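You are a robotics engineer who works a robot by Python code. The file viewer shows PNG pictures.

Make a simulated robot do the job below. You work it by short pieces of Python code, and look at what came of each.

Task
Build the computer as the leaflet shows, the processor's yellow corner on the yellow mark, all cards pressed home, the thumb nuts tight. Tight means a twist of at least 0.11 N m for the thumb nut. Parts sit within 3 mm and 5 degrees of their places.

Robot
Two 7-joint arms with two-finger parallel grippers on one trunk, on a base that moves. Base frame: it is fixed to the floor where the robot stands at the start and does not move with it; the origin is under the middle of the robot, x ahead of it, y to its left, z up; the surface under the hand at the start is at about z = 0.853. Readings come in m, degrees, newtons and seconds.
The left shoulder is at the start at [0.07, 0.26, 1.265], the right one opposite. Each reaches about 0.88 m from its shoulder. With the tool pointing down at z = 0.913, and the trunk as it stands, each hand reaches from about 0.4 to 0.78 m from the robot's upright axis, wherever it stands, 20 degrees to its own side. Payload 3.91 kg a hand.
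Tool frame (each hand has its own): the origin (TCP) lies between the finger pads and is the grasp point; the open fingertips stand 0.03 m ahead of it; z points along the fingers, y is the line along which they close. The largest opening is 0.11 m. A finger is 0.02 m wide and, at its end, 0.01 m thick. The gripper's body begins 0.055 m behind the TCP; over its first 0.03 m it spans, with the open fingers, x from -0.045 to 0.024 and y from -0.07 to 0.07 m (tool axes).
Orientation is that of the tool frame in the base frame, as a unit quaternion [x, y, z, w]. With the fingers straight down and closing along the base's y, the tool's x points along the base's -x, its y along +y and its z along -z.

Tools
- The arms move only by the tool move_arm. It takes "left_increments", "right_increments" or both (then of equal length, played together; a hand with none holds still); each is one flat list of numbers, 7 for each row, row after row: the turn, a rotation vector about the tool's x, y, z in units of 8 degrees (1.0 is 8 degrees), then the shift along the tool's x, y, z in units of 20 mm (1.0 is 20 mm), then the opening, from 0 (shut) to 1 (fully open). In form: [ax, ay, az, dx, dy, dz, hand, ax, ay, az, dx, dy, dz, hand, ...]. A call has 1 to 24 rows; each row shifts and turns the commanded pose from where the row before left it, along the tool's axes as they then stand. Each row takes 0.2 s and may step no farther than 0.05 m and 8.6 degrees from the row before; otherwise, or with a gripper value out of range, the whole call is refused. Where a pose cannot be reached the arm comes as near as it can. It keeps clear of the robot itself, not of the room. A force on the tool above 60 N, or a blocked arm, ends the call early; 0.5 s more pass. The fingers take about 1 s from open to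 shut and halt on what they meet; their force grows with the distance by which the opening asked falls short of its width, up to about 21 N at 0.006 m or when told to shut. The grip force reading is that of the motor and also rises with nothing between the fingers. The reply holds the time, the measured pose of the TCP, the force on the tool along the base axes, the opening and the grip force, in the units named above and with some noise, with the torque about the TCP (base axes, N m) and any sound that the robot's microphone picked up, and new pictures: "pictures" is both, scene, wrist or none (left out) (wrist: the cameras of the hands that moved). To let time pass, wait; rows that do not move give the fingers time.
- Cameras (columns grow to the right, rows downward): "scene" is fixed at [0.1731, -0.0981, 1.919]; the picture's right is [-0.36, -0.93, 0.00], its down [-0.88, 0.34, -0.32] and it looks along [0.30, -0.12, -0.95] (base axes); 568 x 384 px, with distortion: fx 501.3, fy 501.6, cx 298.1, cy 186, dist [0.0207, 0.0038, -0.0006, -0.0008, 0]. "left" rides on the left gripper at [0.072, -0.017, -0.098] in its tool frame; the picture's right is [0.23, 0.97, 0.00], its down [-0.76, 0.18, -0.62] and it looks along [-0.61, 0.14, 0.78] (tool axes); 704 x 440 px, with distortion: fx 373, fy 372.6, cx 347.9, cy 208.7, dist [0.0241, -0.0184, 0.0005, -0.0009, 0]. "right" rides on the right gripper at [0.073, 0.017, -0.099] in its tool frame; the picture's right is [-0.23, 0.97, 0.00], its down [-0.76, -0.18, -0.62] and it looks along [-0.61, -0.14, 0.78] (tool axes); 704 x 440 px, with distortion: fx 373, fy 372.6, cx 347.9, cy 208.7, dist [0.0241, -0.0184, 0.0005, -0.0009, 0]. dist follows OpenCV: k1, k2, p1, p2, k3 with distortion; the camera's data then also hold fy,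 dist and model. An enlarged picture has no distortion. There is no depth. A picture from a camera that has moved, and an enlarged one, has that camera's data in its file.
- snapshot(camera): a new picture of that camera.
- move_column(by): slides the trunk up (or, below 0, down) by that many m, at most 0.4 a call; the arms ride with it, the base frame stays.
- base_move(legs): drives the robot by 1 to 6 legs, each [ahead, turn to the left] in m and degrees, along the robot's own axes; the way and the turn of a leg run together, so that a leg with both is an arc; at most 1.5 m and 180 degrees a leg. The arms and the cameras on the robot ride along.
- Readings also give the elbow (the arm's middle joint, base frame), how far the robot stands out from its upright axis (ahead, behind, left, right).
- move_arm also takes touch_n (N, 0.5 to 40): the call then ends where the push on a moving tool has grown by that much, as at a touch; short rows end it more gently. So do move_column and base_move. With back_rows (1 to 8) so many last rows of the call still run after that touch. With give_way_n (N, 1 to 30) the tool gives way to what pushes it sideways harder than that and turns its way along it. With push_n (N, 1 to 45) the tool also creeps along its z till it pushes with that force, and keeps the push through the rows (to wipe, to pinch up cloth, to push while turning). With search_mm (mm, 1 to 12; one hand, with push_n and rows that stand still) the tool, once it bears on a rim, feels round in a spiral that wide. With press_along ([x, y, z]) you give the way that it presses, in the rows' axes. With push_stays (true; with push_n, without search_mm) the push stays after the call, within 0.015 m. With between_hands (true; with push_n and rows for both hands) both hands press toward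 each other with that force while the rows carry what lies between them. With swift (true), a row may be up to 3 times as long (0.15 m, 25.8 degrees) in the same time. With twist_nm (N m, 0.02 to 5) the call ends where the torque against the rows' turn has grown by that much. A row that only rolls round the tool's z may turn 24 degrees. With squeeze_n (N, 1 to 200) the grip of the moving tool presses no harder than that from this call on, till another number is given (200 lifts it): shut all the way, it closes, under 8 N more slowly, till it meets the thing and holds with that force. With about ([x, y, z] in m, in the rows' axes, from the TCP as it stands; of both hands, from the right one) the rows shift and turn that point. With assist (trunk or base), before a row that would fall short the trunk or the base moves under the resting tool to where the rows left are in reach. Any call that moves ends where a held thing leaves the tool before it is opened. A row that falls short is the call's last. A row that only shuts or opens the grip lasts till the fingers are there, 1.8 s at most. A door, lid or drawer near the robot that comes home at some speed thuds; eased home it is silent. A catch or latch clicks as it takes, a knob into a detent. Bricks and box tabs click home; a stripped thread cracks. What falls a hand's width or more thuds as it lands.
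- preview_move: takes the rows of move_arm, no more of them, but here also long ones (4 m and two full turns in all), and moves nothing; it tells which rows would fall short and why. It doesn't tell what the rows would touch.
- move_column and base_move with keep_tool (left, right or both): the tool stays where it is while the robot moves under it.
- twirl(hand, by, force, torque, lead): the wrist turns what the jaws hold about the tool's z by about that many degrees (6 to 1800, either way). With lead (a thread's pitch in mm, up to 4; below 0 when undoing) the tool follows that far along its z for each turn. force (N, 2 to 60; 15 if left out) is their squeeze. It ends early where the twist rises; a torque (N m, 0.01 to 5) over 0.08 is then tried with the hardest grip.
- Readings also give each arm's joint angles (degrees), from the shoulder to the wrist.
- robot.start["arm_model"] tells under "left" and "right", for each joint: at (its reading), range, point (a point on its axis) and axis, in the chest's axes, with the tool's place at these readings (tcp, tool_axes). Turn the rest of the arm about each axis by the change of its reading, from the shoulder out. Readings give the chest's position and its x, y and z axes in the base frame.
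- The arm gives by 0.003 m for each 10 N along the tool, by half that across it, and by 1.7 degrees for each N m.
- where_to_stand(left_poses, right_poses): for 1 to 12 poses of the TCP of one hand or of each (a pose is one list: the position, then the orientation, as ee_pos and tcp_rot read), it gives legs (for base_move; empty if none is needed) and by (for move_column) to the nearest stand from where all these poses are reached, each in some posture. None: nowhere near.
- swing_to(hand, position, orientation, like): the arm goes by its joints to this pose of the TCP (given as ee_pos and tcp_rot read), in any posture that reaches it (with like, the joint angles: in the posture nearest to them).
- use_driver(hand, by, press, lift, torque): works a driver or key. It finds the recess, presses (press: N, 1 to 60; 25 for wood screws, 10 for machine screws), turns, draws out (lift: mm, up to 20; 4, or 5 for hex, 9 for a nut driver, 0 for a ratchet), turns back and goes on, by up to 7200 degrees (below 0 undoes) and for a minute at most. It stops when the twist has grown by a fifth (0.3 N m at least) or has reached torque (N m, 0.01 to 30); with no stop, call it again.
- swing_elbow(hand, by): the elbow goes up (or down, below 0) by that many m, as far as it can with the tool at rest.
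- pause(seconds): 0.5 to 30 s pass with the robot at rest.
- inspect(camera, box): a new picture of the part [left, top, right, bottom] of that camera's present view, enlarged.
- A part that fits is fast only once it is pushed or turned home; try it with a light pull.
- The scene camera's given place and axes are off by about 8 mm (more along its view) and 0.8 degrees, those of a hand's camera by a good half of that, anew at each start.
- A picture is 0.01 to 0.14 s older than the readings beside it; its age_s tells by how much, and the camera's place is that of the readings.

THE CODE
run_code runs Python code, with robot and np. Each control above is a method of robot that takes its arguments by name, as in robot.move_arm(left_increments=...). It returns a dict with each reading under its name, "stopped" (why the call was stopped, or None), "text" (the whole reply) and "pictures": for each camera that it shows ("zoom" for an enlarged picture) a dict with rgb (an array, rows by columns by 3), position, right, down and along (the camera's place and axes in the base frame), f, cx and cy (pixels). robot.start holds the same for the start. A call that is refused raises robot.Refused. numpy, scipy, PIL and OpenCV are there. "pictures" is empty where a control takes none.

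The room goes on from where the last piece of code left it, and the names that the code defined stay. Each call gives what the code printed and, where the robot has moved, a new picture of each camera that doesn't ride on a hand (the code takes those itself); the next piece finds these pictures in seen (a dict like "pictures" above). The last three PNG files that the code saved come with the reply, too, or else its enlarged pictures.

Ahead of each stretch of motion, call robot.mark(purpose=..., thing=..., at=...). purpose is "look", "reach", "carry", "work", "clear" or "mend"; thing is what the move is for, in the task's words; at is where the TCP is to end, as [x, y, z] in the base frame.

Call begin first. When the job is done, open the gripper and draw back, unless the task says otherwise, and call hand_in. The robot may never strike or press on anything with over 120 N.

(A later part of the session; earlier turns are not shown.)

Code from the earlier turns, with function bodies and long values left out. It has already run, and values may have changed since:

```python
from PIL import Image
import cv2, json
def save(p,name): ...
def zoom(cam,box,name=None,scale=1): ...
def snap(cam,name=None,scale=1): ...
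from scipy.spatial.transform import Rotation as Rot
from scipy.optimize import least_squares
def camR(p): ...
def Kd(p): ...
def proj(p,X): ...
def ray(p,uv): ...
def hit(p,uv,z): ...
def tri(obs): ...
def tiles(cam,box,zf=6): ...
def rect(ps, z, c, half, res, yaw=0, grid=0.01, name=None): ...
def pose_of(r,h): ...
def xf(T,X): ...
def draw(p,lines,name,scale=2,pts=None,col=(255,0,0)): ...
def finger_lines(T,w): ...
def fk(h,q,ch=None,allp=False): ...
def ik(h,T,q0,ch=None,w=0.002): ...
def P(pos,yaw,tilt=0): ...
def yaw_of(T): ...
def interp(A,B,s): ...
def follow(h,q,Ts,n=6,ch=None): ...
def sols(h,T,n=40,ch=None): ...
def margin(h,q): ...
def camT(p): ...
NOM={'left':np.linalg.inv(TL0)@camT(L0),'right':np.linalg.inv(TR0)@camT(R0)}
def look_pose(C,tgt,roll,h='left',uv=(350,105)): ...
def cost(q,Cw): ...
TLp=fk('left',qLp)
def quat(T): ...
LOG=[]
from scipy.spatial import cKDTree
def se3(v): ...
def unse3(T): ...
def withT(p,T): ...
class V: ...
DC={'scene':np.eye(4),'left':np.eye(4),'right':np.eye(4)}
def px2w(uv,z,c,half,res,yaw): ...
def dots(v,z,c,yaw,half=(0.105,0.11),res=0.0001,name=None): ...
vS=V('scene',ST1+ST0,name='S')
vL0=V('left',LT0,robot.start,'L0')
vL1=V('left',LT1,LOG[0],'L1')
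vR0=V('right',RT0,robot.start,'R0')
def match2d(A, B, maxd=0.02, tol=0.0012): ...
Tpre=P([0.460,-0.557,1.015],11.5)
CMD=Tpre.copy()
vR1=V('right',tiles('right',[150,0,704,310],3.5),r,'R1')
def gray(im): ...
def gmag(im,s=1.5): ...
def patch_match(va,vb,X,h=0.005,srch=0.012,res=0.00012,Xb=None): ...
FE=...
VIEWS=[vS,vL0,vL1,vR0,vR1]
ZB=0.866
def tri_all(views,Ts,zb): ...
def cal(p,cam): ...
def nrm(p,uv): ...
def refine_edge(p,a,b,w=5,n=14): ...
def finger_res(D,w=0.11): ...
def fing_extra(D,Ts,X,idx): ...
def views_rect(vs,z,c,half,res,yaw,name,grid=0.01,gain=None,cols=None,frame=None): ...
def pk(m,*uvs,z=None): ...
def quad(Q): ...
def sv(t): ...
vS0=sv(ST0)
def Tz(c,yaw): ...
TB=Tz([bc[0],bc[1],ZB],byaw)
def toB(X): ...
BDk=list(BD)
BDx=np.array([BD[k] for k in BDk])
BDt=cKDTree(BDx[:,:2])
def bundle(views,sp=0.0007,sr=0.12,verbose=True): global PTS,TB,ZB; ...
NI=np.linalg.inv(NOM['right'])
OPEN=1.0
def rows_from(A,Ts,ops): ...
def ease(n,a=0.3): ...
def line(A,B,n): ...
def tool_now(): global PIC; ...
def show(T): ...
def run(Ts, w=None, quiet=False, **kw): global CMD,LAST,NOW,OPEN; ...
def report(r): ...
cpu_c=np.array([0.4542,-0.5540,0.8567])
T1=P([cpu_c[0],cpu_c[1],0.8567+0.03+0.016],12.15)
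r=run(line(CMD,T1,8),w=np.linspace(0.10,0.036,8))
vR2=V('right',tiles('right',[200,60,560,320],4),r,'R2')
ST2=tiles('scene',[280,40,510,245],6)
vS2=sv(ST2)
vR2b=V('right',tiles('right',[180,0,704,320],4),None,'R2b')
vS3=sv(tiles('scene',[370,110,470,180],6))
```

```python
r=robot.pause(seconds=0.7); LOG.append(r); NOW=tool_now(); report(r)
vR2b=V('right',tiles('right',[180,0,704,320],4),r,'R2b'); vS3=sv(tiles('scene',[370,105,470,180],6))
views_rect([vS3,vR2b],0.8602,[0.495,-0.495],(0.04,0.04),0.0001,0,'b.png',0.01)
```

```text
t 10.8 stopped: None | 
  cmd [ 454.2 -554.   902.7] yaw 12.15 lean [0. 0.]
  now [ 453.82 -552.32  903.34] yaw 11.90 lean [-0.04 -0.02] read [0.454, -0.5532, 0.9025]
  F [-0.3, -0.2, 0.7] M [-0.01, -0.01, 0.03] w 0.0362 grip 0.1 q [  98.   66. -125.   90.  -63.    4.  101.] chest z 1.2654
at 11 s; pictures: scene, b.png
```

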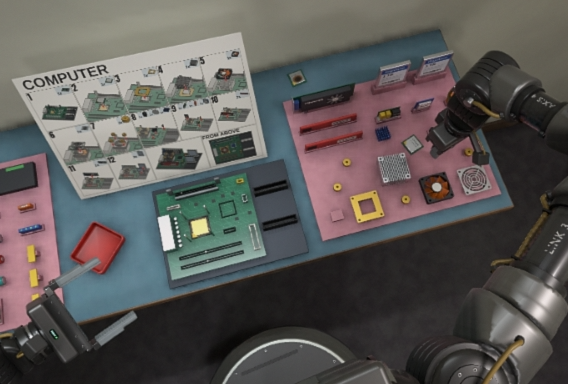

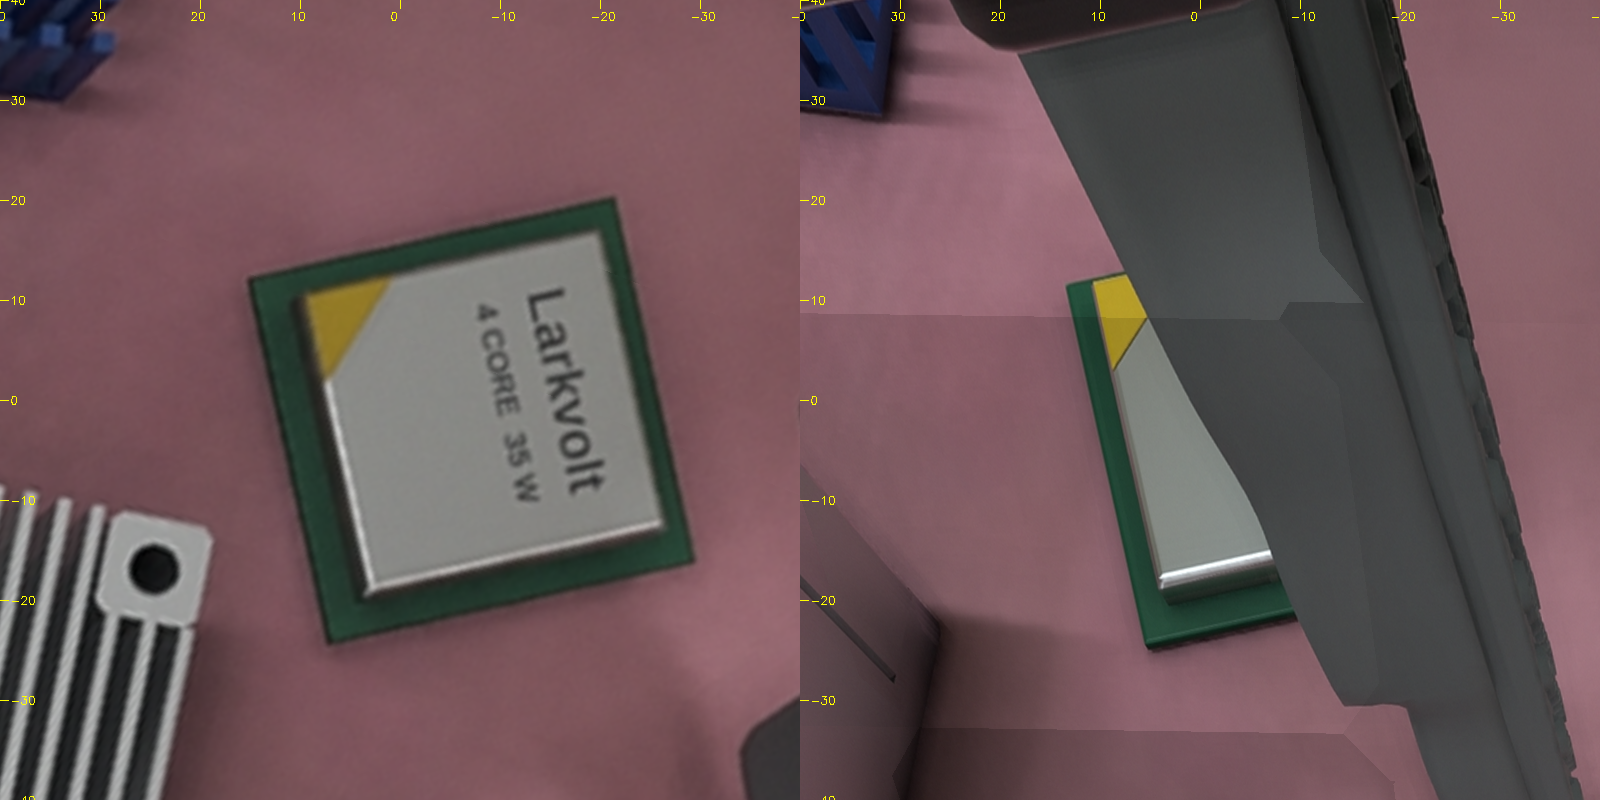

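```python
def add_marks(v,keys=None,ref=None,thr=0.6,srch=0.003):
    out=[]
    for k in (keys or FE):
        if ('m',k) not in PTS: continue
        X=PTS[('m',k)]; n=v.norm(X)
        if not any((0<proj(p,X)).all() and (proj(p,X)<p['rgb'].shape[1::-1]).all() for p in v.ps): continue
        rv=ref or (vR0 if ('m',k) in vR0.obs else vS0)
        o=patch_match(rv,v,X,FE[k][2],srch)
        if o and o[1]>thr: v.obs[('m',k)]=o[0]; out.append((k,round(float(o[1]),2),np.round((v.hit(o[0],X[2])-X)[:2]*1000,1).tolist()))
    print(v.name,out)
del FE['cpu']
add_marks(vR2b); VIEWS.append(vR2b); bundle(VIEWS)
vS3.T=vS.T
views_rect([vS3,vR2b],0.857,[0.495,-0.495],(0.04,0.04),0.0001,0,'b.png',0.01)
```

```text
R2b [('h1', 0.9, [1.2, 1.9]), ('h2', 0.95, [1.1, 1.5]), ('h4', 0.83, [0.6, 1.6]), ('a1', 0.95, [0.5, 1.2]), ('a2', 0.94, [0.4, 0.9]), ('bz', 0.97, [1.1, 0.6])]
scene [0.6  5.07 4.54] [-0.3   0.01  0.65] sd [0.97 0.95 1.03] [0.04 0.05 0.07]
left [  0.88   2.28 -12.52] [-0.11  0.27 -0.01] sd [0.73 0.6  1.14] [0.08 0.08 0.1 ]
right [-1.53 -2.9  -2.92] [ 0.17  0.02 -0.29] sd [0.41 0.67 0.72] [0.14 0.14 0.08]
board [ 0.4837 -0.0161  0.8695] -6.72 [0.0008 0.0006 0.0009]
  L0 base mm [-0.54  0.21  0.09] [ 0.017 -0.015  0.018]
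  L1 base mm [ 0.35  0.3  -0.18] [-0.003  0.004 -0.012]
  R0 base mm [-0.12  0.15 -0.19] [ 0.02  -0.029 -0.053]
  R1 base mm [ 0.4  -0.3   0.89] [-0.089 -0.018  0.084]
  R2b base mm [-0.05 -0.36 -0.55] [-0.048  0.027  0.019]
at 11 s; pictures: b.png
```

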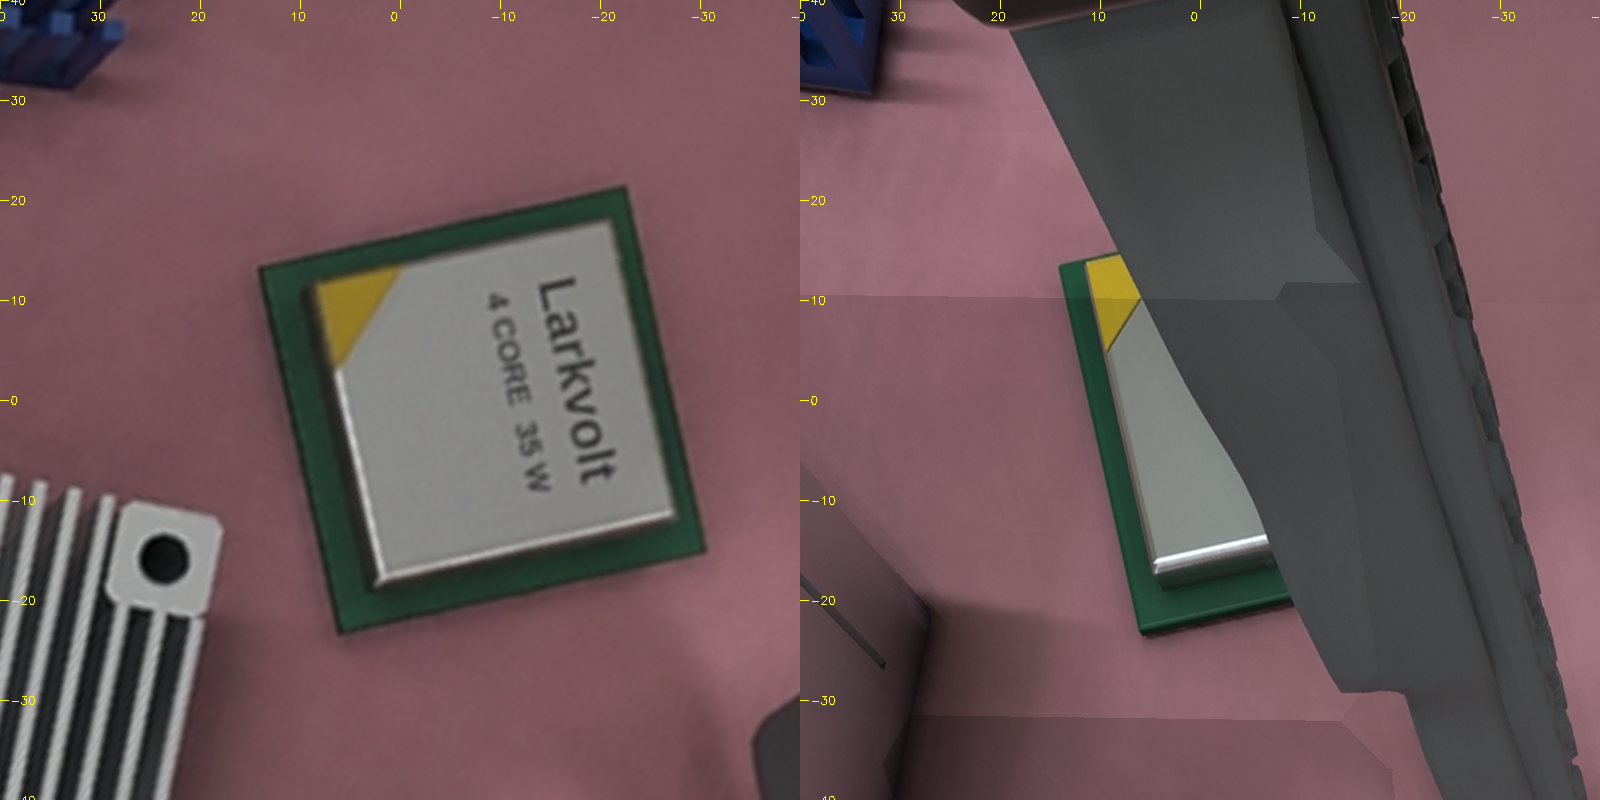

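```python
cpu_c,cpu_yaw=quad([pk('b',(258,266),z=0.857),pk('b',(626,184),z=0.857),pk('b',(707,552),z=0.857),pk('b',(339,635),z=0.857)])
print(pk('b',(258,266),(1058,266)),pk('b',(339,635),(1143,631)))
def plane_view(v,T,half,res,name=None,gain=0.7,grid=0.005):
    # picture of the plane z=0 of frame T (up = its x, left = its y)
    Ti=np.linalg.inv(T); ps=[withT(p,Ti@v.T) for p in v.raw]
    im=rect(ps,0,[0,0],half,res,0,grid=0); im=np.clip(255*(im/255.)**gain*1.1,0,255).astype(np.uint8)
    for g in np.arange(-int(half[0]/grid),int(half[0]/grid)+1)*grid:
        r_=int(round((half[0]-g)/res)); cv2.line(im,(0,r_),(8,r_),(255,255,0),1); cv2.putText(im,f'{g*1000:.0f}',(10,r_+4),0,0.38,(255,255,0),1)
    for g in np.arange(-int(half[1]/grid),int(half[1]/grid)+1)*grid:
        r_=int(round((half[1]-g)/res)); cv2.line(im,(r_,0),(r_,8),(255,255,0),1); cv2.putText(im,f'{g*1000:.0f}',(r_-10,20),0,0.38,(255,255,0),1)
    if name: Image.fromarray(im).save(name)
    return im
def toolT(v): return v.T@np.linalg.inv(NOM['right']@DC['right'])
F=np.eye(4); F[:3,0]=[0,0,-1]; F[:3,1]=[0,1,0]; F[:3,2]=[1,0,0]; F[:3,3]=[0.01,0,0]
_=plane_view(vR2b,toolT(vR2b)@F,(0.045,0.05),0.0001,'a.png')
```

```text
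centre [ 0.4941 -0.5032  0.857 ] size mm 37.73 37.71 yaw 12.52 z [0.857 0.857 0.857 0.857]
[ 0.5084 -0.4808  0.857 ] [ 0.4718 -0.4891  0.8567]
at 11 s; pictures: a.png
```

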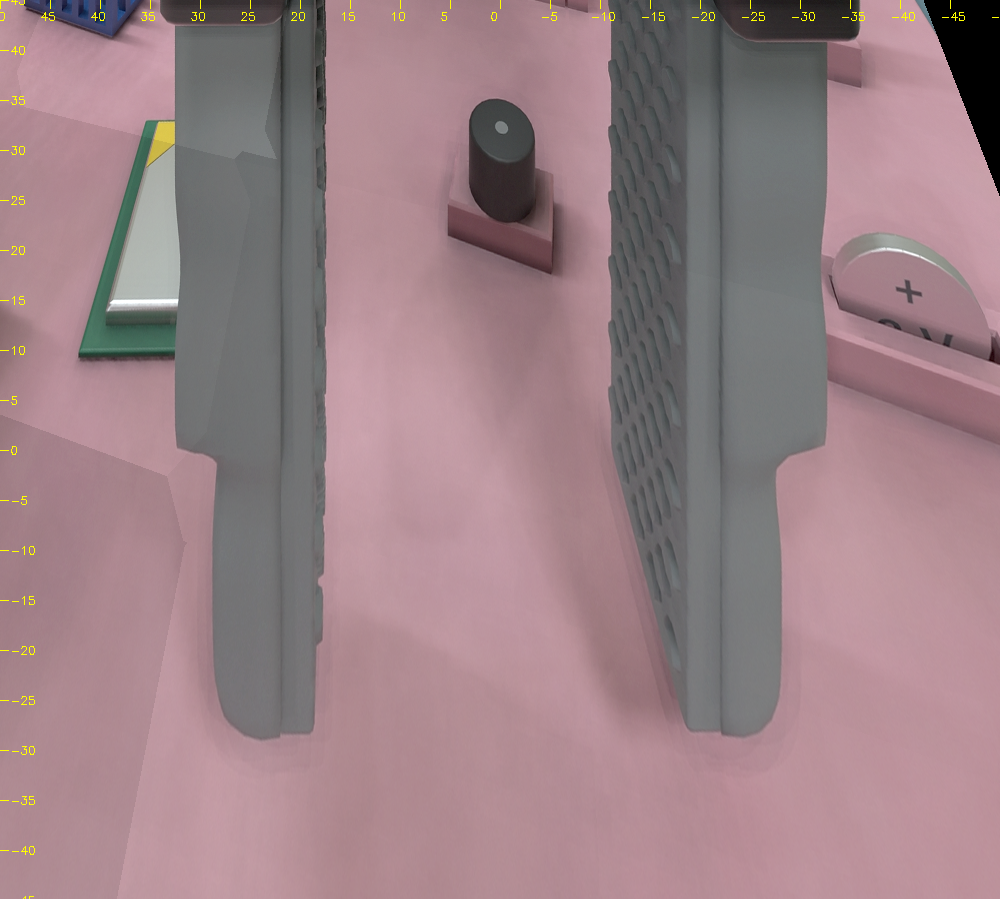

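```python
def comp(T,true,cmd):
    # command that should give the true pose T, from the last known error
    o=np.eye(4); o[:3,3]=T[:3,3]-(true[:3,3]-cmd[:3,3]); o[:3,:3]=(cmd[:3,:3]@true[:3,:3].T)@T[:3,:3]; return o
def up(T,dz=0,dx=0,dy=0):
    o=T.copy(); o[:3,3]+=[dx,dy,dz]; return o
def spline(Ws,n,turn=None,a=0.3):
    # smooth path through corner points (corners rounded); turn: part of the way over which the hand turns
    pts=np.array([W[:3,3] for W in Ws]); d=np.r_[0,np.cumsum(np.linalg.norm(np.diff(pts,axis=0),axis=1))]
    return None
def bez(A,B,c1,c2,n,turn=(0,1),a=0.3,dyaw=None):
    t=np.linspace(0,1,400)[:,None]; p=(1-t)**3*A[:3,3]+3*(1-t)**2*t*np.array(c1)+3*(1-t)*t**2*np.array(c2)+t**3*B[:3,3]
    d=np.r_[0,np.cumsum(np.linalg.norm(np.diff(p,axis=0),axis=1))]; d/=d[-1]; out=[]
    for s in ease(n,a):
        u=np.clip((s-turn[0])/(turn[1]-turn[0]),0,1); T=interp(A,B,u); T[:3,3]=[np.interp(s,d,p[:,i]) for i in range(3)]; out.append(T)
    return out
true=toolT(vR2b); print(show(true))
G=comp(P([cpu_c[0],cpu_c[1],0.8568+0.030+0.002],cpu_yaw),true,CMD)
robot.mark(purpose='reach',thing='processor',at=G[:3,3].tolist())
r=run(bez(CMD,G,CMD[:3,3]+[0.015,0.022,0.008],G[:3,3]+[0,0,0.026],7))
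vR3=V('right',tiles('right',[180,0,704,320],4),r,'R3')
snap('right','a.png',1.7)
views_rect([vR3],0.8602,cpu_c,(0.03,0.03),0.00007,cpu_yaw,'b.png',0.005)
```

```text
[ 453.72 -552.74  902.75] yaw 11.92 lean [-0.07 -0.07]
t 12.5 stopped: None | right joints allow a turn about the tool's z of: [70.0, -280.0]
  cmd [ 494.55 -504.51  888.75] yaw 12.74 lean [0.07 0.07]
  now [ 494.27 -502.33  889.18] yaw 12.56 lean [-0.02  0.01] read [0.4957, -0.5046, 0.8883]
  F [-0.1, 0.0, -0.5] M [0.04, -0.03, 0.0] w 0.0362 grip 0.1 q [  94.   57. -122.   86.  -62.    4.  106.] chest z 1.2654
at 13 s; pictures: scene, a.png, b.png
```

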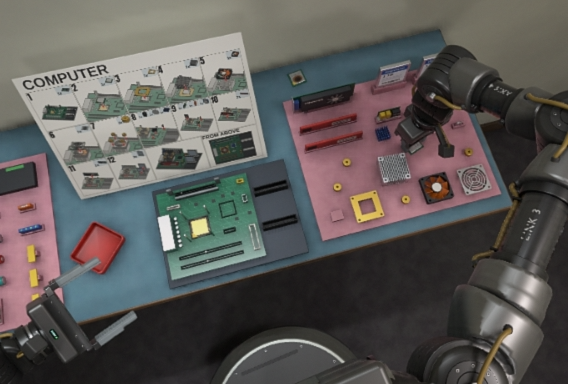

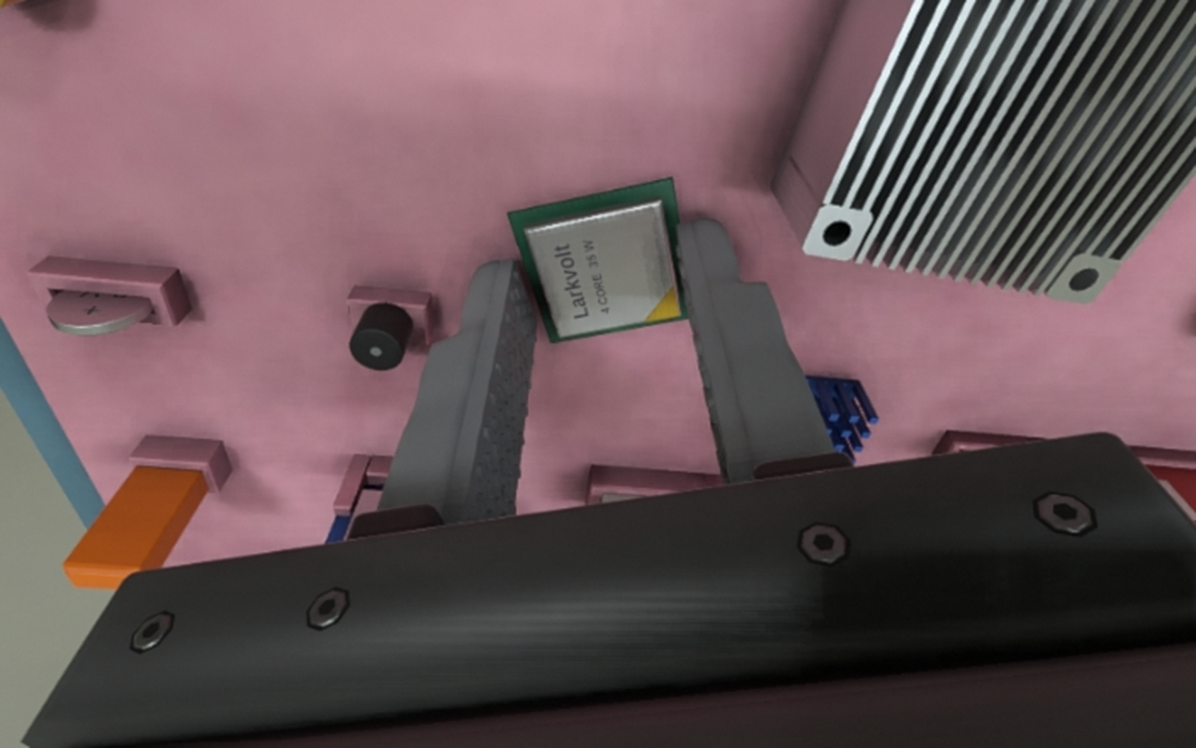

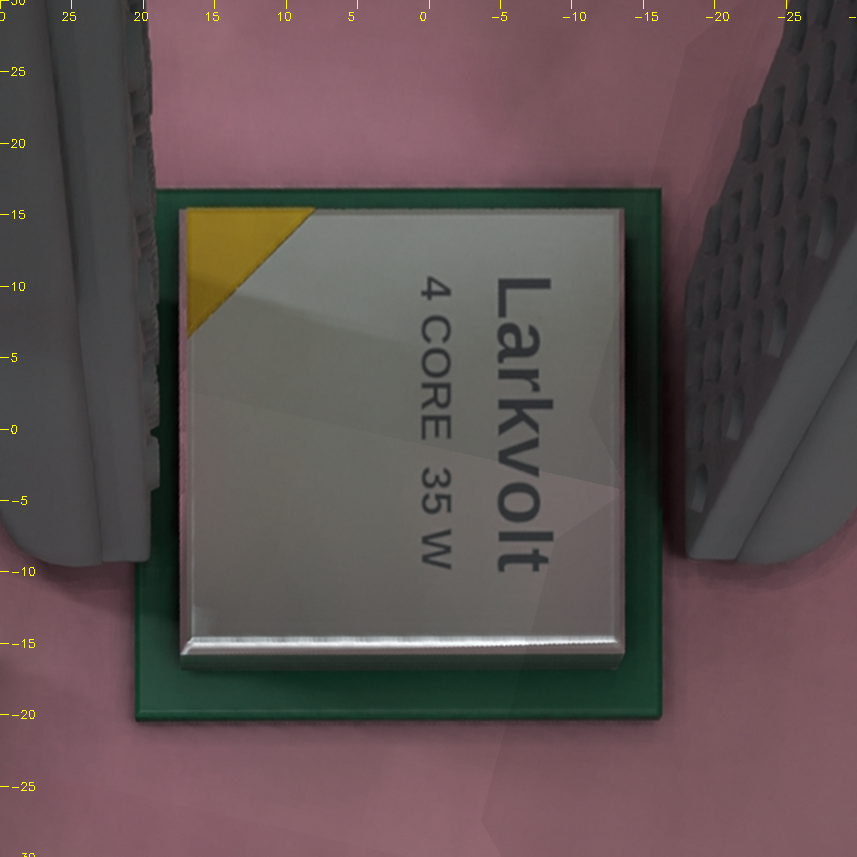

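```python
def rel(T,dx=0,dy=0,dz=0,dyaw=0,frame=None):
    # shift in mm along the heading of T (x ahead, y left, z up), turn in degrees about the vertical
    a=np.radians(yaw_of(T) if frame is None else frame); o=T.copy()
    o[:3,3]+=np.array([np.cos(a)*dx-np.sin(a)*dy,np.sin(a)*dx+np.cos(a)*dy,dz])/1000
    o[:3,:3]=Rot.from_euler('z',dyaw,degrees=True).as_matrix()@T[:3,:3]; return o
add_marks(vR3); VIEWS.append(vR3)
G=rel(CMD,0,1.0,-1.4)
r=run([interp(CMD,G,0.6),G,G],w=[0.036,0.036,0.0],squeeze_n=14)
vR4=V('right',tiles('right',[270,80,440,230],6),r,'R4')
views_rect([vR4],0.8602,cpu_c,(0.03,0.03),0.00007,cpu_yaw,'b.png',0.005)
```

```text
R3 [('h1', 0.86, [-0.5, 2.6]), ('h2', 0.94, [-0.6, 2.1]), ('bz', 0.97, [-0.2, 1.3])]
t 13.8 stopped: None | right joints allow a turn about the tool's z of: [70.0, -280.0]
  cmd [ 494.33 -503.54  887.35] yaw 12.74 lean [0.07 0.07]
  now [ 496.73 -502.37  886.92] yaw 12.46 lean [ 0.02 -0.  ] read [0.4952, -0.5032, 0.8876]
  F [0.1, -0.7, 0.7] M [-0.02, 0.0, 0.01] w 0.0303 grip 12.3 q [  94.   57. -122.   86.  -62.    4.  107.] chest z 1.2654
at 14 s; pictures: scene, b.png
```

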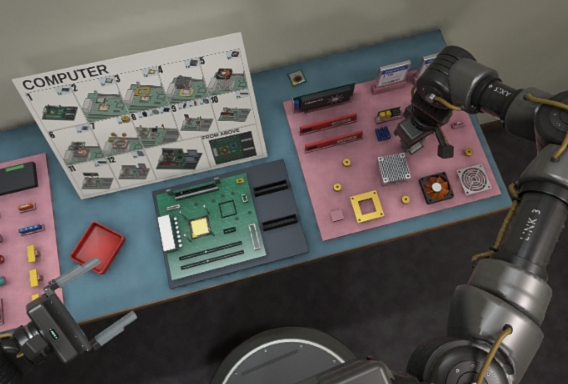

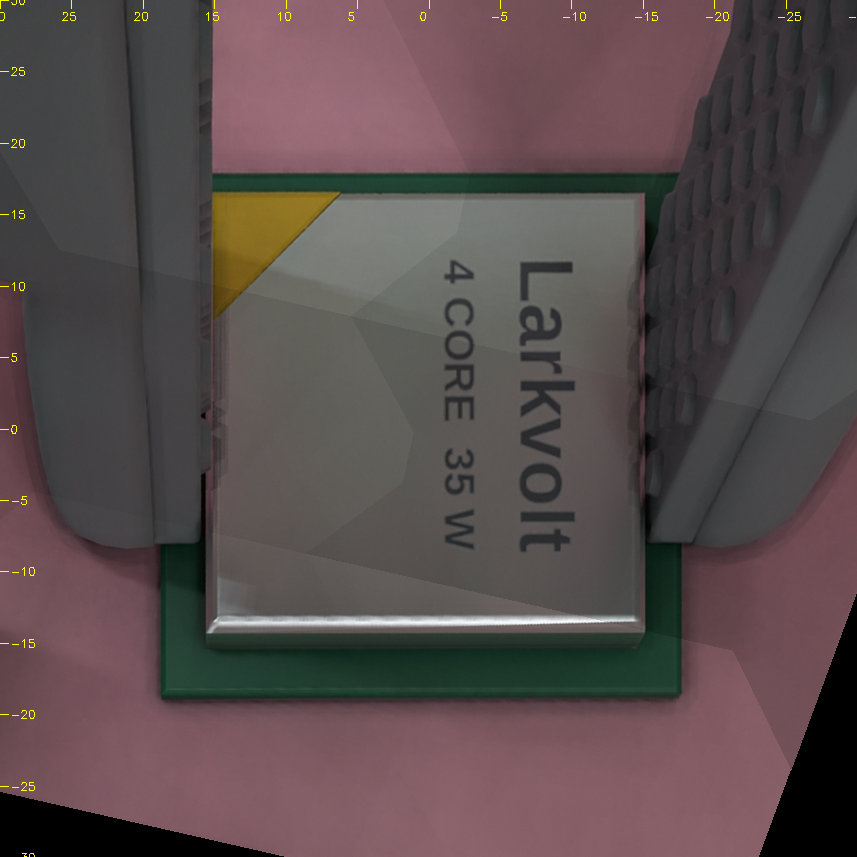

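```python
# the place given with a picture is noisy by about 1 mm: blend it with the reading and the command
OLD={h:NOM[h].copy() for h in NOM}
NOM['right'][:3,3]=[0.073,0.017,-0.099]; NOM['left'][:3,3]=[0.072,-0.017,-0.098]; NI=np.linalg.inv(NOM['right'])
for h in NOM: DC[h]=np.linalg.inv(NOM[h])@OLD[h]@DC[h]
def fuse(v,cmd=None):
    h=v.cam; T=camT(v.raw[0])@np.linalg.inv(NOM[h]); P_=[(T[:3,3].copy(),1.0)]
    if v.r is not None: P_.append((np.array(v.r[h+'_ee_pos']),4.0))
    if cmd is not None: P_.append((np.array(cmd),3.0))
    T[:3,3]=sum(p*w for p,w in P_)/sum(w for p,w in P_); v.T0=T@NOM[h]; return v
for v,c_ in ((vL0,None),(vL1,TLp[:3,3]),(vR0,None),(vR1,Tpre[:3,3]),(vR2b,T1[:3,3]),(vR3,[0.49455,-0.50451,0.88875])): fuse(v,c_)
bundle(VIEWS,sp=0.0005,sr=0.08)
def rview(box=(180,0,704,320),zf=4,name='',free=True):
    v=V('right',tiles('right',box,zf),LAST,name or f'R{len(LOG)}'); fuse(v,CMD[:3,3] if free else None); v.T=v.T0@DC['right']; v.cmd=CMD.copy(); return v
def Bw(x,y,z): return xf(TB,np.array([x,y,z])/1000)
def byaw(): return np.degrees(np.arctan2(TB[1,0],TB[0,0]))
G=P(Bw(0,22,58+8+30),byaw()+90)
robot.mark(purpose='carry',thing='processor',at=Bw(0,22,34).tolist())
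path=bez(CMD,G,CMD[:3,3]+[0,0,0.19],G[:3,3]+[0,-0.06,0.09],22,turn=(0.1,0.92),a=0.22)
print(robot.preview_move(right_increments=rows_from(CMD,path,[0]*len(path)))['text'])
print(np.array([T[:3,3] for T in path]).round(3)[::2])
```

```text
scene [0.56 4.9  5.13] [-0.29  0.03  0.67] sd [0.89 0.87 0.82] [0.04 0.04 0.05]
left [  0.89   1.98 -11.08] [-0.11  0.28  0.02] sd [0.52 0.44 0.85] [0.06 0.06 0.07]
right [-2.53 -2.44 -2.39] [ 0.18  0.   -0.27] sd [0.32 0.54 0.58] [0.11 0.11 0.06]
board [ 0.484  -0.0165  0.869 ] -6.75 [0.0006 0.0004 0.0007]
  L0 base mm [-0.23  0.02  0.17] [-0.002 -0.021  0.001]
  L1 base mm [ 0.13 -0.   -0.14] [-0.011  0.01  -0.021]
  R0 base mm [-0.04 -0.04 -0.11] [ 0.017 -0.017 -0.05 ]
  R1 base mm [ 0.18 -0.12  0.48] [-0.056 -0.011  0.093]
  R2b base mm [-0.29  0.21  0.02] [-0.006  0.012  0.039]
  R3 base mm [ 0.27 -0.07 -0.39] [ 0.011  0.01  -0.053]
every row is in reach
[[ 0.494 -0.503  0.893]
 [ 0.494 -0.497  0.925]
 [ 0.494 -0.462  0.972]
 [ 0.493 -0.405  1.005]
 [ 0.492 -0.341  1.023]
 [ 0.491 -0.275  1.031]
 [ 0.489 -0.209  1.032]
 [ 0.488 -0.143  1.026]
 [ 0.488 -0.078  1.012]
 [ 0.487 -0.024  0.99 ]
 [ 0.487  0.002  0.97 ]]
at 14 s; pictures: scene
```

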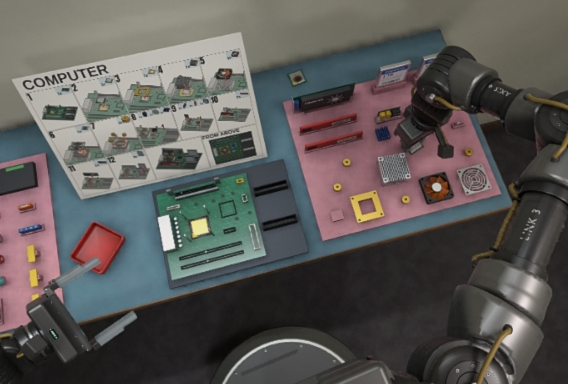

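```python
path=bez(CMD,G,CMD[:3,3]+[0,0,0.17],G[:3,3]+[0,-0.06,0.06],20,turn=(0.1,0.92),a=0.22)
r=run(path)
vR5=rview((150,0,600,320),4)
snap('right','a.png',1.7); snap('left','b.png',1.7)
```

```text
t 18.4 stopped: None | right joints allow a turn about the tool's z of: [70.0, -290.0]
  cmd [486.6    5.36 965.  ] yaw 83.25 lean [ 0. -0.]
  now [486.78   5.48 966.31] yaw 82.99 lean [0.23 0.  ] read [0.4874, 0.0051, 0.9639]
  F [-0.3, -0.3, -0.4] M [0.0, -0.02, -0.01] w 0.0303 grip 11.7 q [ 100.   -3. -114.   91.  -65.   10.  101.] chest z 1.2674
at 18 s; pictures: scene, a.png, b.png
```

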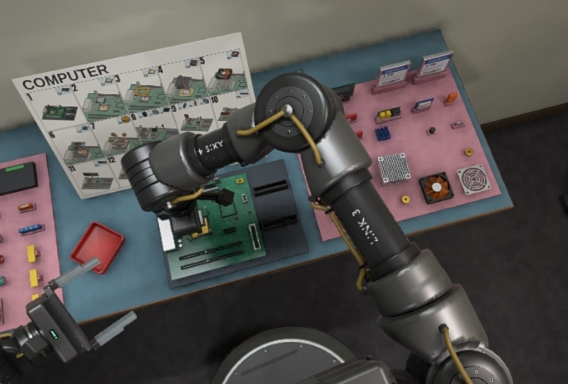

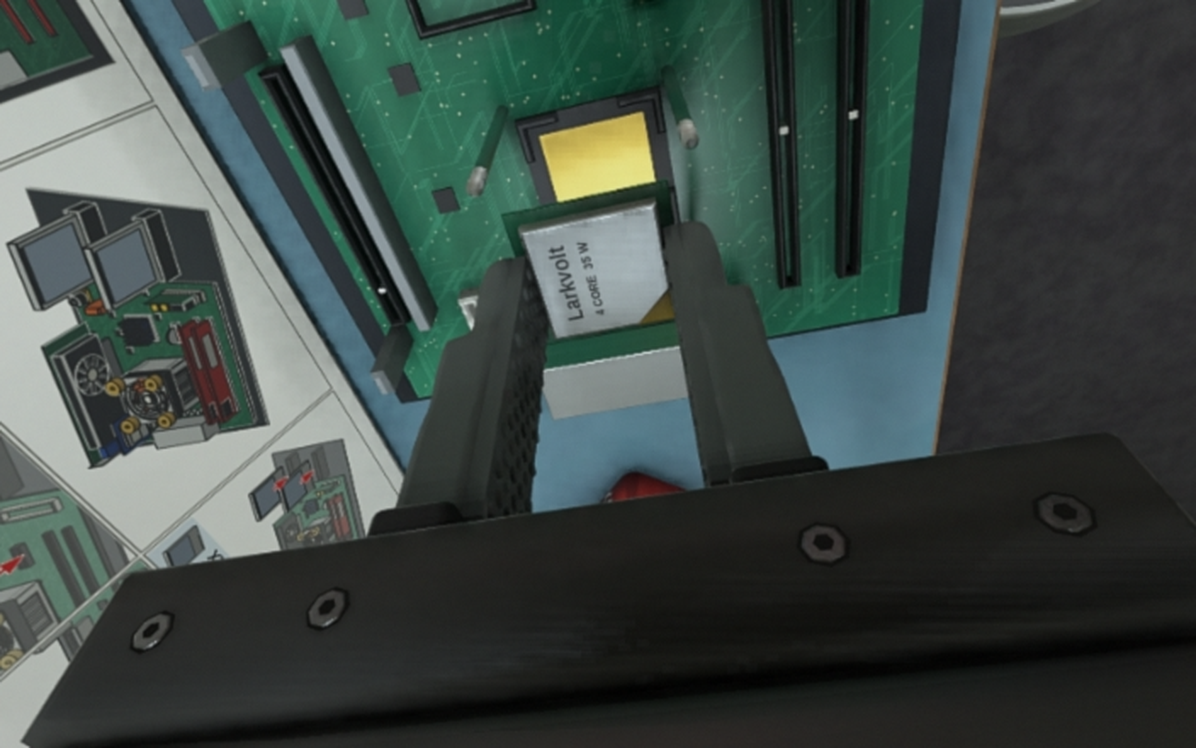

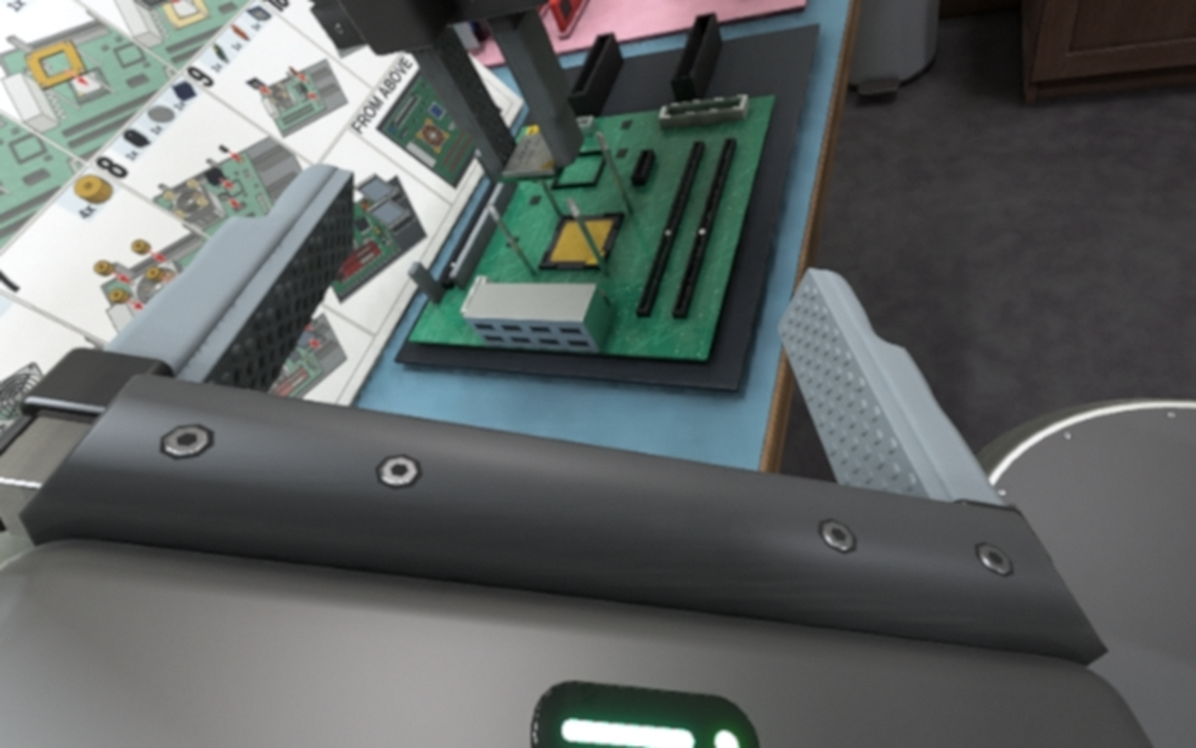

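```python
def locate(v,maxd=0.005,verbose=True):
    T_in=v.T.copy()
    n=dots(v,ZB,TB[:2,3],byaw(),half=(0.097,0.102)); A=toB(v.hit(n,ZB))[:,:2]; B=BDx[:,:2]
    D=(B[None]-A[:,None]).reshape(-1,2); D=D[np.linalg.norm(D,axis=1)<maxd]
    t=cKDTree(D); cn=np.array([len(x) for x in t.query_ball_point(D,0.0005)]); sh=D[cn.argmax()]
    v.T[:3,3]+=TB[:3,:3]@np.r_[sh,0]
    for tol in (0.0009,0.0006,0.0004,0.0003):
        d,j=BDt.query(toB(v.hit(n,ZB))[:,:2]); k=d<tol; W=xf(TB,BDx[j[k]]); T0=v.T.copy()
        def f(x):
            T=T0@se3(x); Xc=(W-T[:3,3])@T[:3,:3]; e=unse3(np.linalg.inv(T_in)@T)
            return np.r_[((Xc[:,:2]-n[k]*Xc[:,2:])/0.00008).ravel(),e[:3]/0.002,np.degrees(e[3:])/0.1]
        s=least_squares(f,np.zeros(6),x_scale=0.001,loss='soft_l1',f_scale=1.5); v.T=T0@se3(s.x)
    d,j=BDt.query(toB(v.hit(n,ZB))[:,:2]); k=d<0.0003
    for i in np.nonzero(k)[0]: v.obs[BDk[j[i]]]=n[i]
    if verbose: print(v.name,'dots',k.sum(),'of',len(n),'rms',round(np.sqrt(np.mean(d[k]**2))*1000,3),'shift',((v.T[:3,3]-T_in[:3,3])*1000).round(2),'rot',np.degrees(Rot.from_matrix(v.T[:3,:3]@T_in[:3,:3].T).as_rotvec()).round(3))
    return v
def lview(box=(220,0,480,230),zf=6):
    v=V('left',tiles('left',box,zf),LAST,f'L{len(LOG)}'); fuse(v); v.T=v.T0@DC['left']; return locate(v)
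locate(vR5); VIEWS.append(vR5); vL=lview()
print('tool',show(toolT(vR5)))
views_rect([vR5,vL],0.9345,Bw(0,22,0),(0.03,0.03),0.00007,byaw(),'a.png',0.005,gain=0.7)
```

```text
R7 dots 137 of 151 rms 0.039 shift [-0.39 -0.62  0.39] rot [-0.144  0.067  0.02 ]
L7 dots 224 of 243 rms 0.045 shift [-1.09  0.09  0.39] rot [-0.006 -0.008 -0.01 ]
tool [486.49   4.38 964.79] yaw 83.01 lean [ 0.16 -0.14]
at 18 s; pictures: a.png
```

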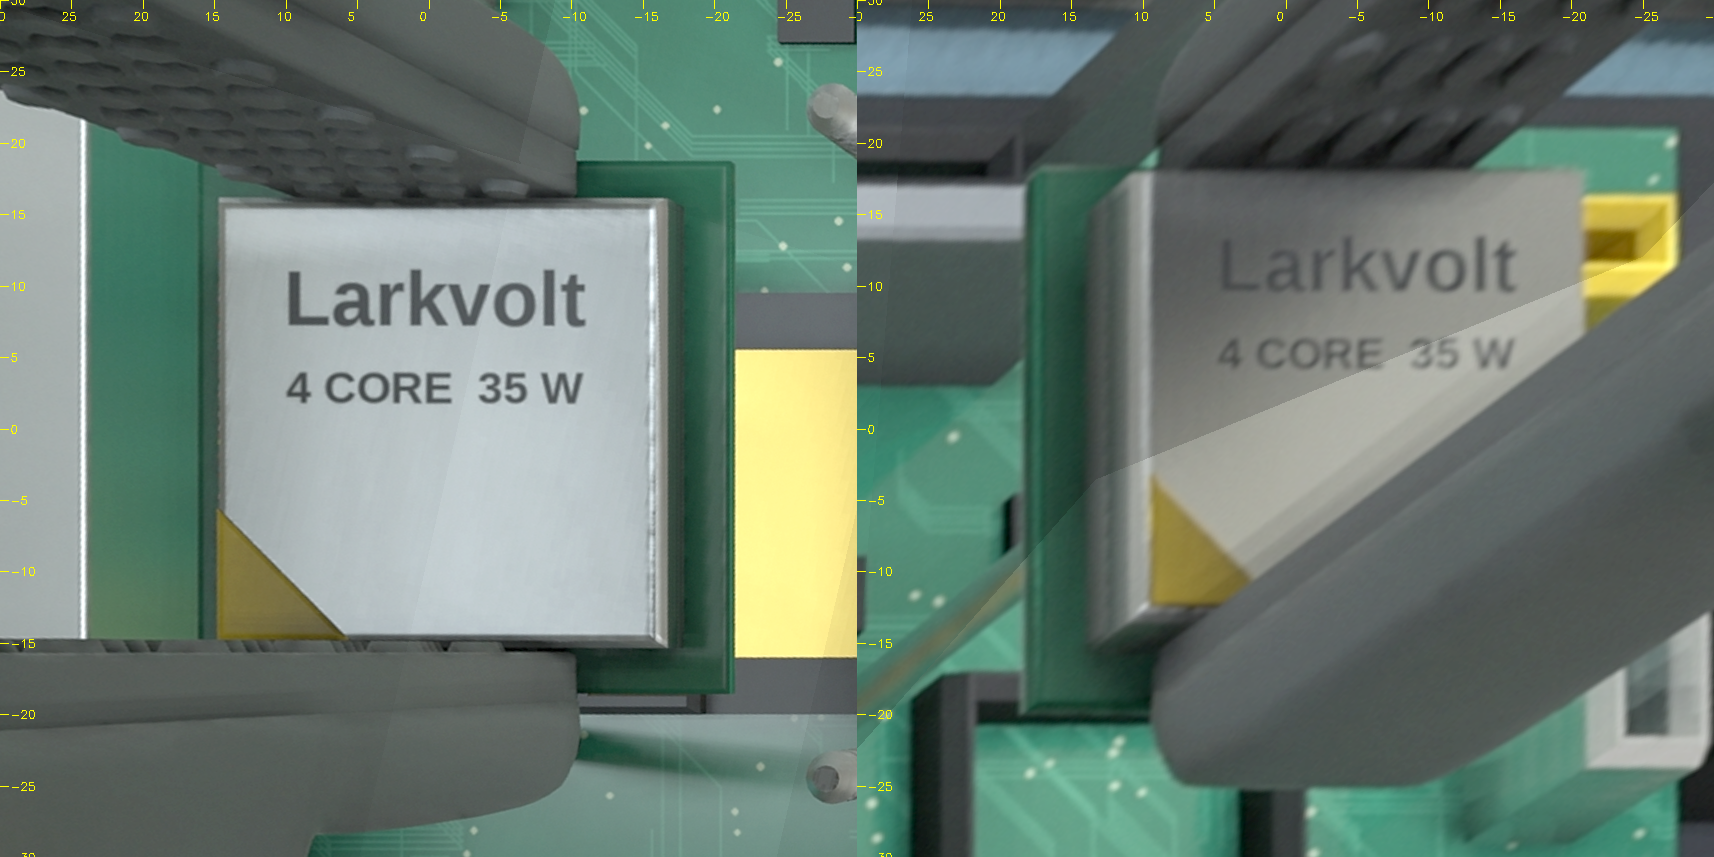

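```python
A_=[pk('a',(289,271),(1222,238)),pk('a',(582,373),(1515,339)),pk('a',(219,509),(1152,475))]
print(toB(A_)*1000); zl=np.mean([a[2] for a in A_])
print('lid',toB([pk('a',(219,198),z=zl-0.0008),pk('a',(667,198),z=zl-0.0008),pk('a',(667,647),z=zl-0.0008)])*1000)
for dz in (0.003,0.0035): print('sub',toB([pk('a',(733,161),z=zl-dz),pk('a',(733,692),z=zl-dz),pk('a',(1033,168),z=zl-dz),pk('a',(1031,703),z=zl-dz),pk('a',(199,400),z=zl-dz)])*1000)
print('tool in board',toB(toolT(vR5)[:3,3])*1000)
views_rect([vR5],ZB+0.002,Bw(0,22,0),(0.03,0.03),0.00007,byaw(),'b.png',0.005,gain=0.7)
```

```text
[[10.4263 29.9076 68.2303]
 [ 3.4126  9.7907 68.2921]
 [-5.8888 34.7137 68.2095]]
lid [[ 15.6605  35.2906  67.444 ]
 [ 15.6605   4.3994  67.444 ]
 [-15.2997   4.3994  67.444 ]]
sub [[ 18.7995   0.8028  65.244 ]
 [-18.445    0.8028  65.244 ]
 [ 18.5299  39.3683  65.244 ]
 [-18.9732  39.5085  65.244 ]
 [  2.0359  38.2577  65.244 ]]
sub [[ 18.933    1.0197  64.744 ]
 [-18.4547   1.0197  64.744 ]
 [ 19.0872  38.769   64.744 ]
 [-18.5179  38.9096  64.744 ]
 [  2.1051  38.6186  64.744 ]]
tool in board [-0.0018 21.0112 95.7935]
at 18 s; pictures: b.png
```

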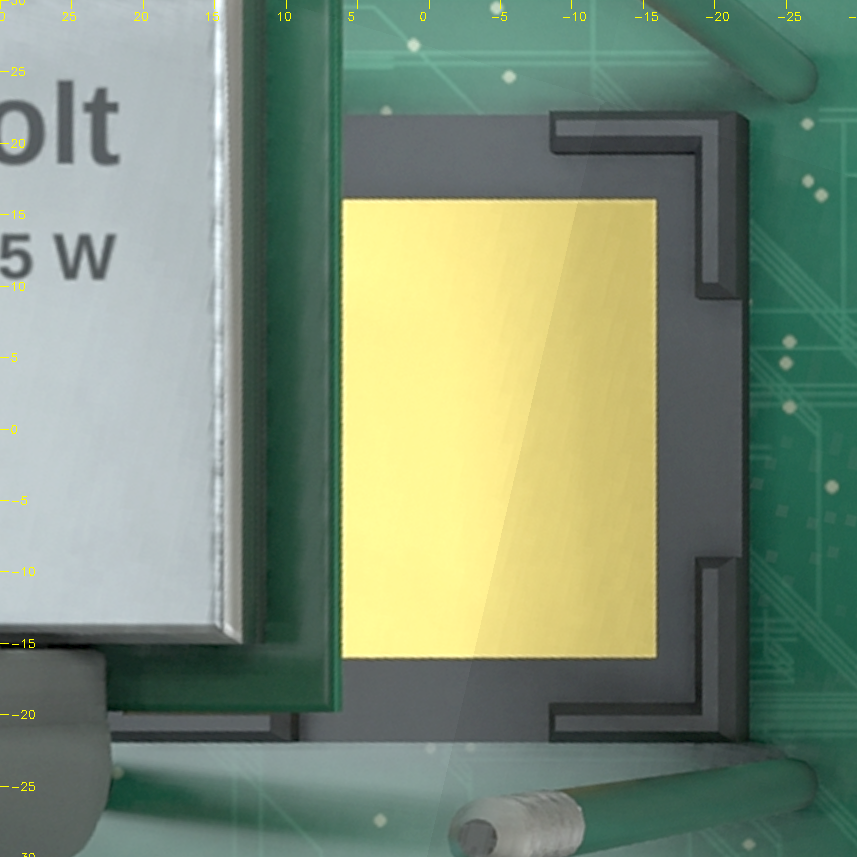

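```python
def relB(T,dx=0,dy=0,dz=0,dyaw=0): return rel(T,dx,dy,dz,dyaw,frame=byaw())
G=relB(CMD,-0.2,2.15,-57.0)
r=run(bez(CMD,G,relB(CMD,-0.2,2.15,-8)[:3,3],up(G,0.02)[:3,3],7))
vR=locate(rview((150,0,600,320),4)); vL=lview(); VIEWS.append(vR)
print('tool in board',toB(toolT(vR)[:3,3])*1000, show(toolT(vR)))
views_rect([vR,vL],ZB+0.0112,Bw(0,22,0),(0.03,0.03),0.00007,byaw(),'a.png',0.005,gain=0.7)
```

```text
t 20.1 stopped: None | right joints allow a turn about the tool's z of: [80.0, -280.0]
  cmd [486.66   7.52 908.  ] yaw 83.25 lean [ 0. -0.]
  now [486.85   7.37 907.46] yaw 83.05 lean [ 0.2  -0.02] read [0.4874, 0.0076, 0.9085]
  F [0.7, -0.4, 0.4] M [0.0, 0.04, -0.01] w 0.0303 grip 11.9 q [  94.   -5. -117.   87.  -63.    5.   99.] chest z 1.2674
R8 dots 138 of 150 rms 0.039 shift [-0.18 -0.99  0.6 ] rot [-0.088 -0.032 -0.033]
L8 dots 187 of 206 rms 0.047 shift [-1.14 -0.01  0.46] rot [-0.003 -0.008 -0.014]
tool in board [ 0.2403 23.0614 39.6832] [486.97   6.39 908.68] yaw 83.02 lean [ 0.23 -0.11]
at 20 s; pictures: scene, a.png
```

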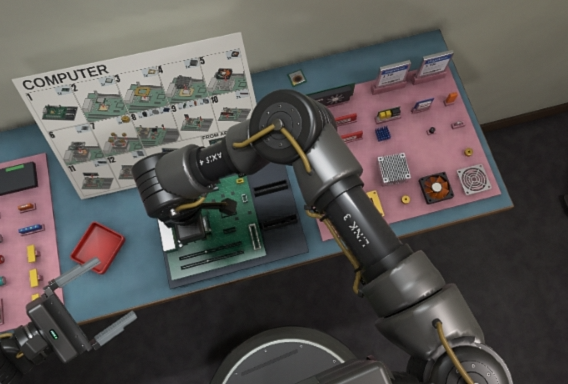

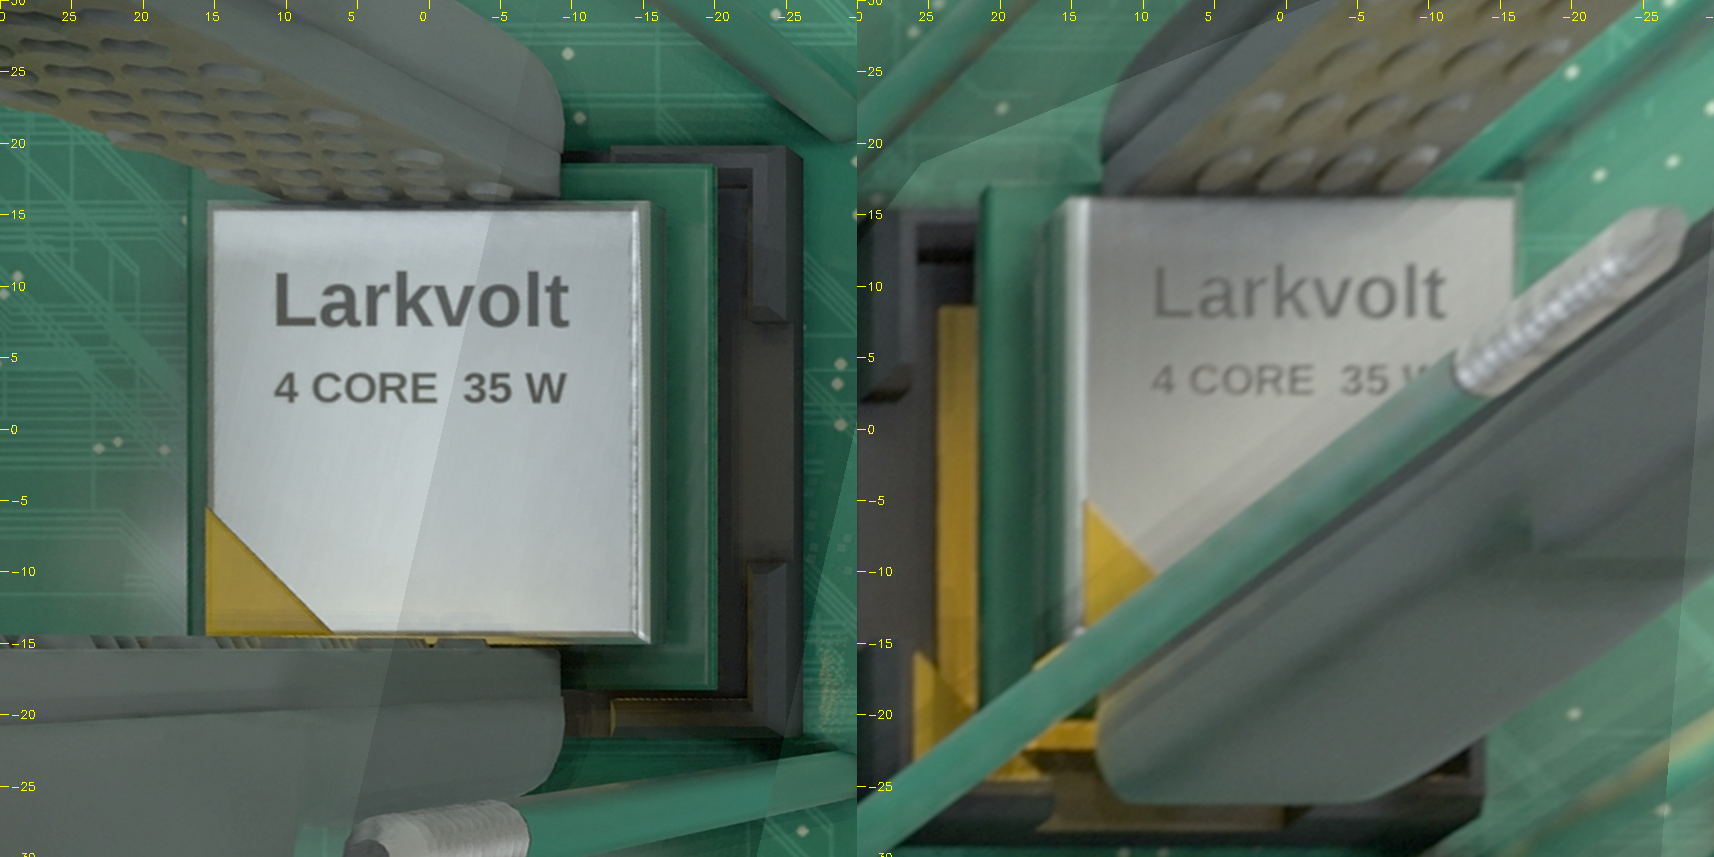

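```python
def resync():
    global CMD
    CMD=CMD.copy(); CMD[:3,3]=(NOW[:3,3]+4*np.array(LAST['right_ee_pos']))/5
def steps(A,dzs,dx=0,dy=0,dyaw=0):
    return [relB(A,dx,dy,-z,dyaw) for z in np.cumsum(dzs)]
r=run(steps(CMD,[1.5,1.5,1,0.7,0.5,0.5,0.5],-0.45,0.1),touch_n=3)
if r['stopped']: resync()
vR=locate(rview((150,0,600,320),4,free=False)); vL=lview()
print('tool in board',toB(toolT(vR)[:3,3])*1000, show(toolT(vR)))
views_rect([vR,vL],ZB+0.0071,Bw(0,22,0),(0.03,0.03),0.00007,byaw(),'a.png',0.005,gain=0.7)
```

```text
t 21.6 stopped: stopped in row 5 (right hand): the force on the tool changed by as much as was asked; the commanded pose now lies on the row's line, as far along as the tool got | right joints allow a turn about the tool's z of: [80.0, -280.0] | stopped in row 5 (right hand): the force on the tool changed by as much as was asked; the commanded pose now lies on the row's line, as far along as the tool got
  cmd [486.22   7.68 901.8 ] yaw 83.25 lean [ 0. -0.]
  now [486.86   8.79 904.98] yaw 83.00 lean [0.17 0.01] read [0.4884, 0.0074, 0.9052]
  F [-0.4, -0.5, 0.4] M [0.0, 0.03, 0.03] w 0.0303 grip 11.9 q [  93.   -5. -117.   86.  -63.    5.   99.] chest z 1.2674
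R9 dots 133 of 146 rms 0.041 shift [-1.73 -0.31 -0.51] rot [-0.134  0.026  0.023]
L9 dots 188 of 202 rms 0.048 shift [-1.05  0.01  0.41] rot [-0.006 -0.006 -0.011]
tool in board [-0.5216 23.7351 35.4635] [486.29   7.15 904.46] yaw 83.02 lean [ 0.14 -0.13]
at 22 s; pictures: scene, a.png
```

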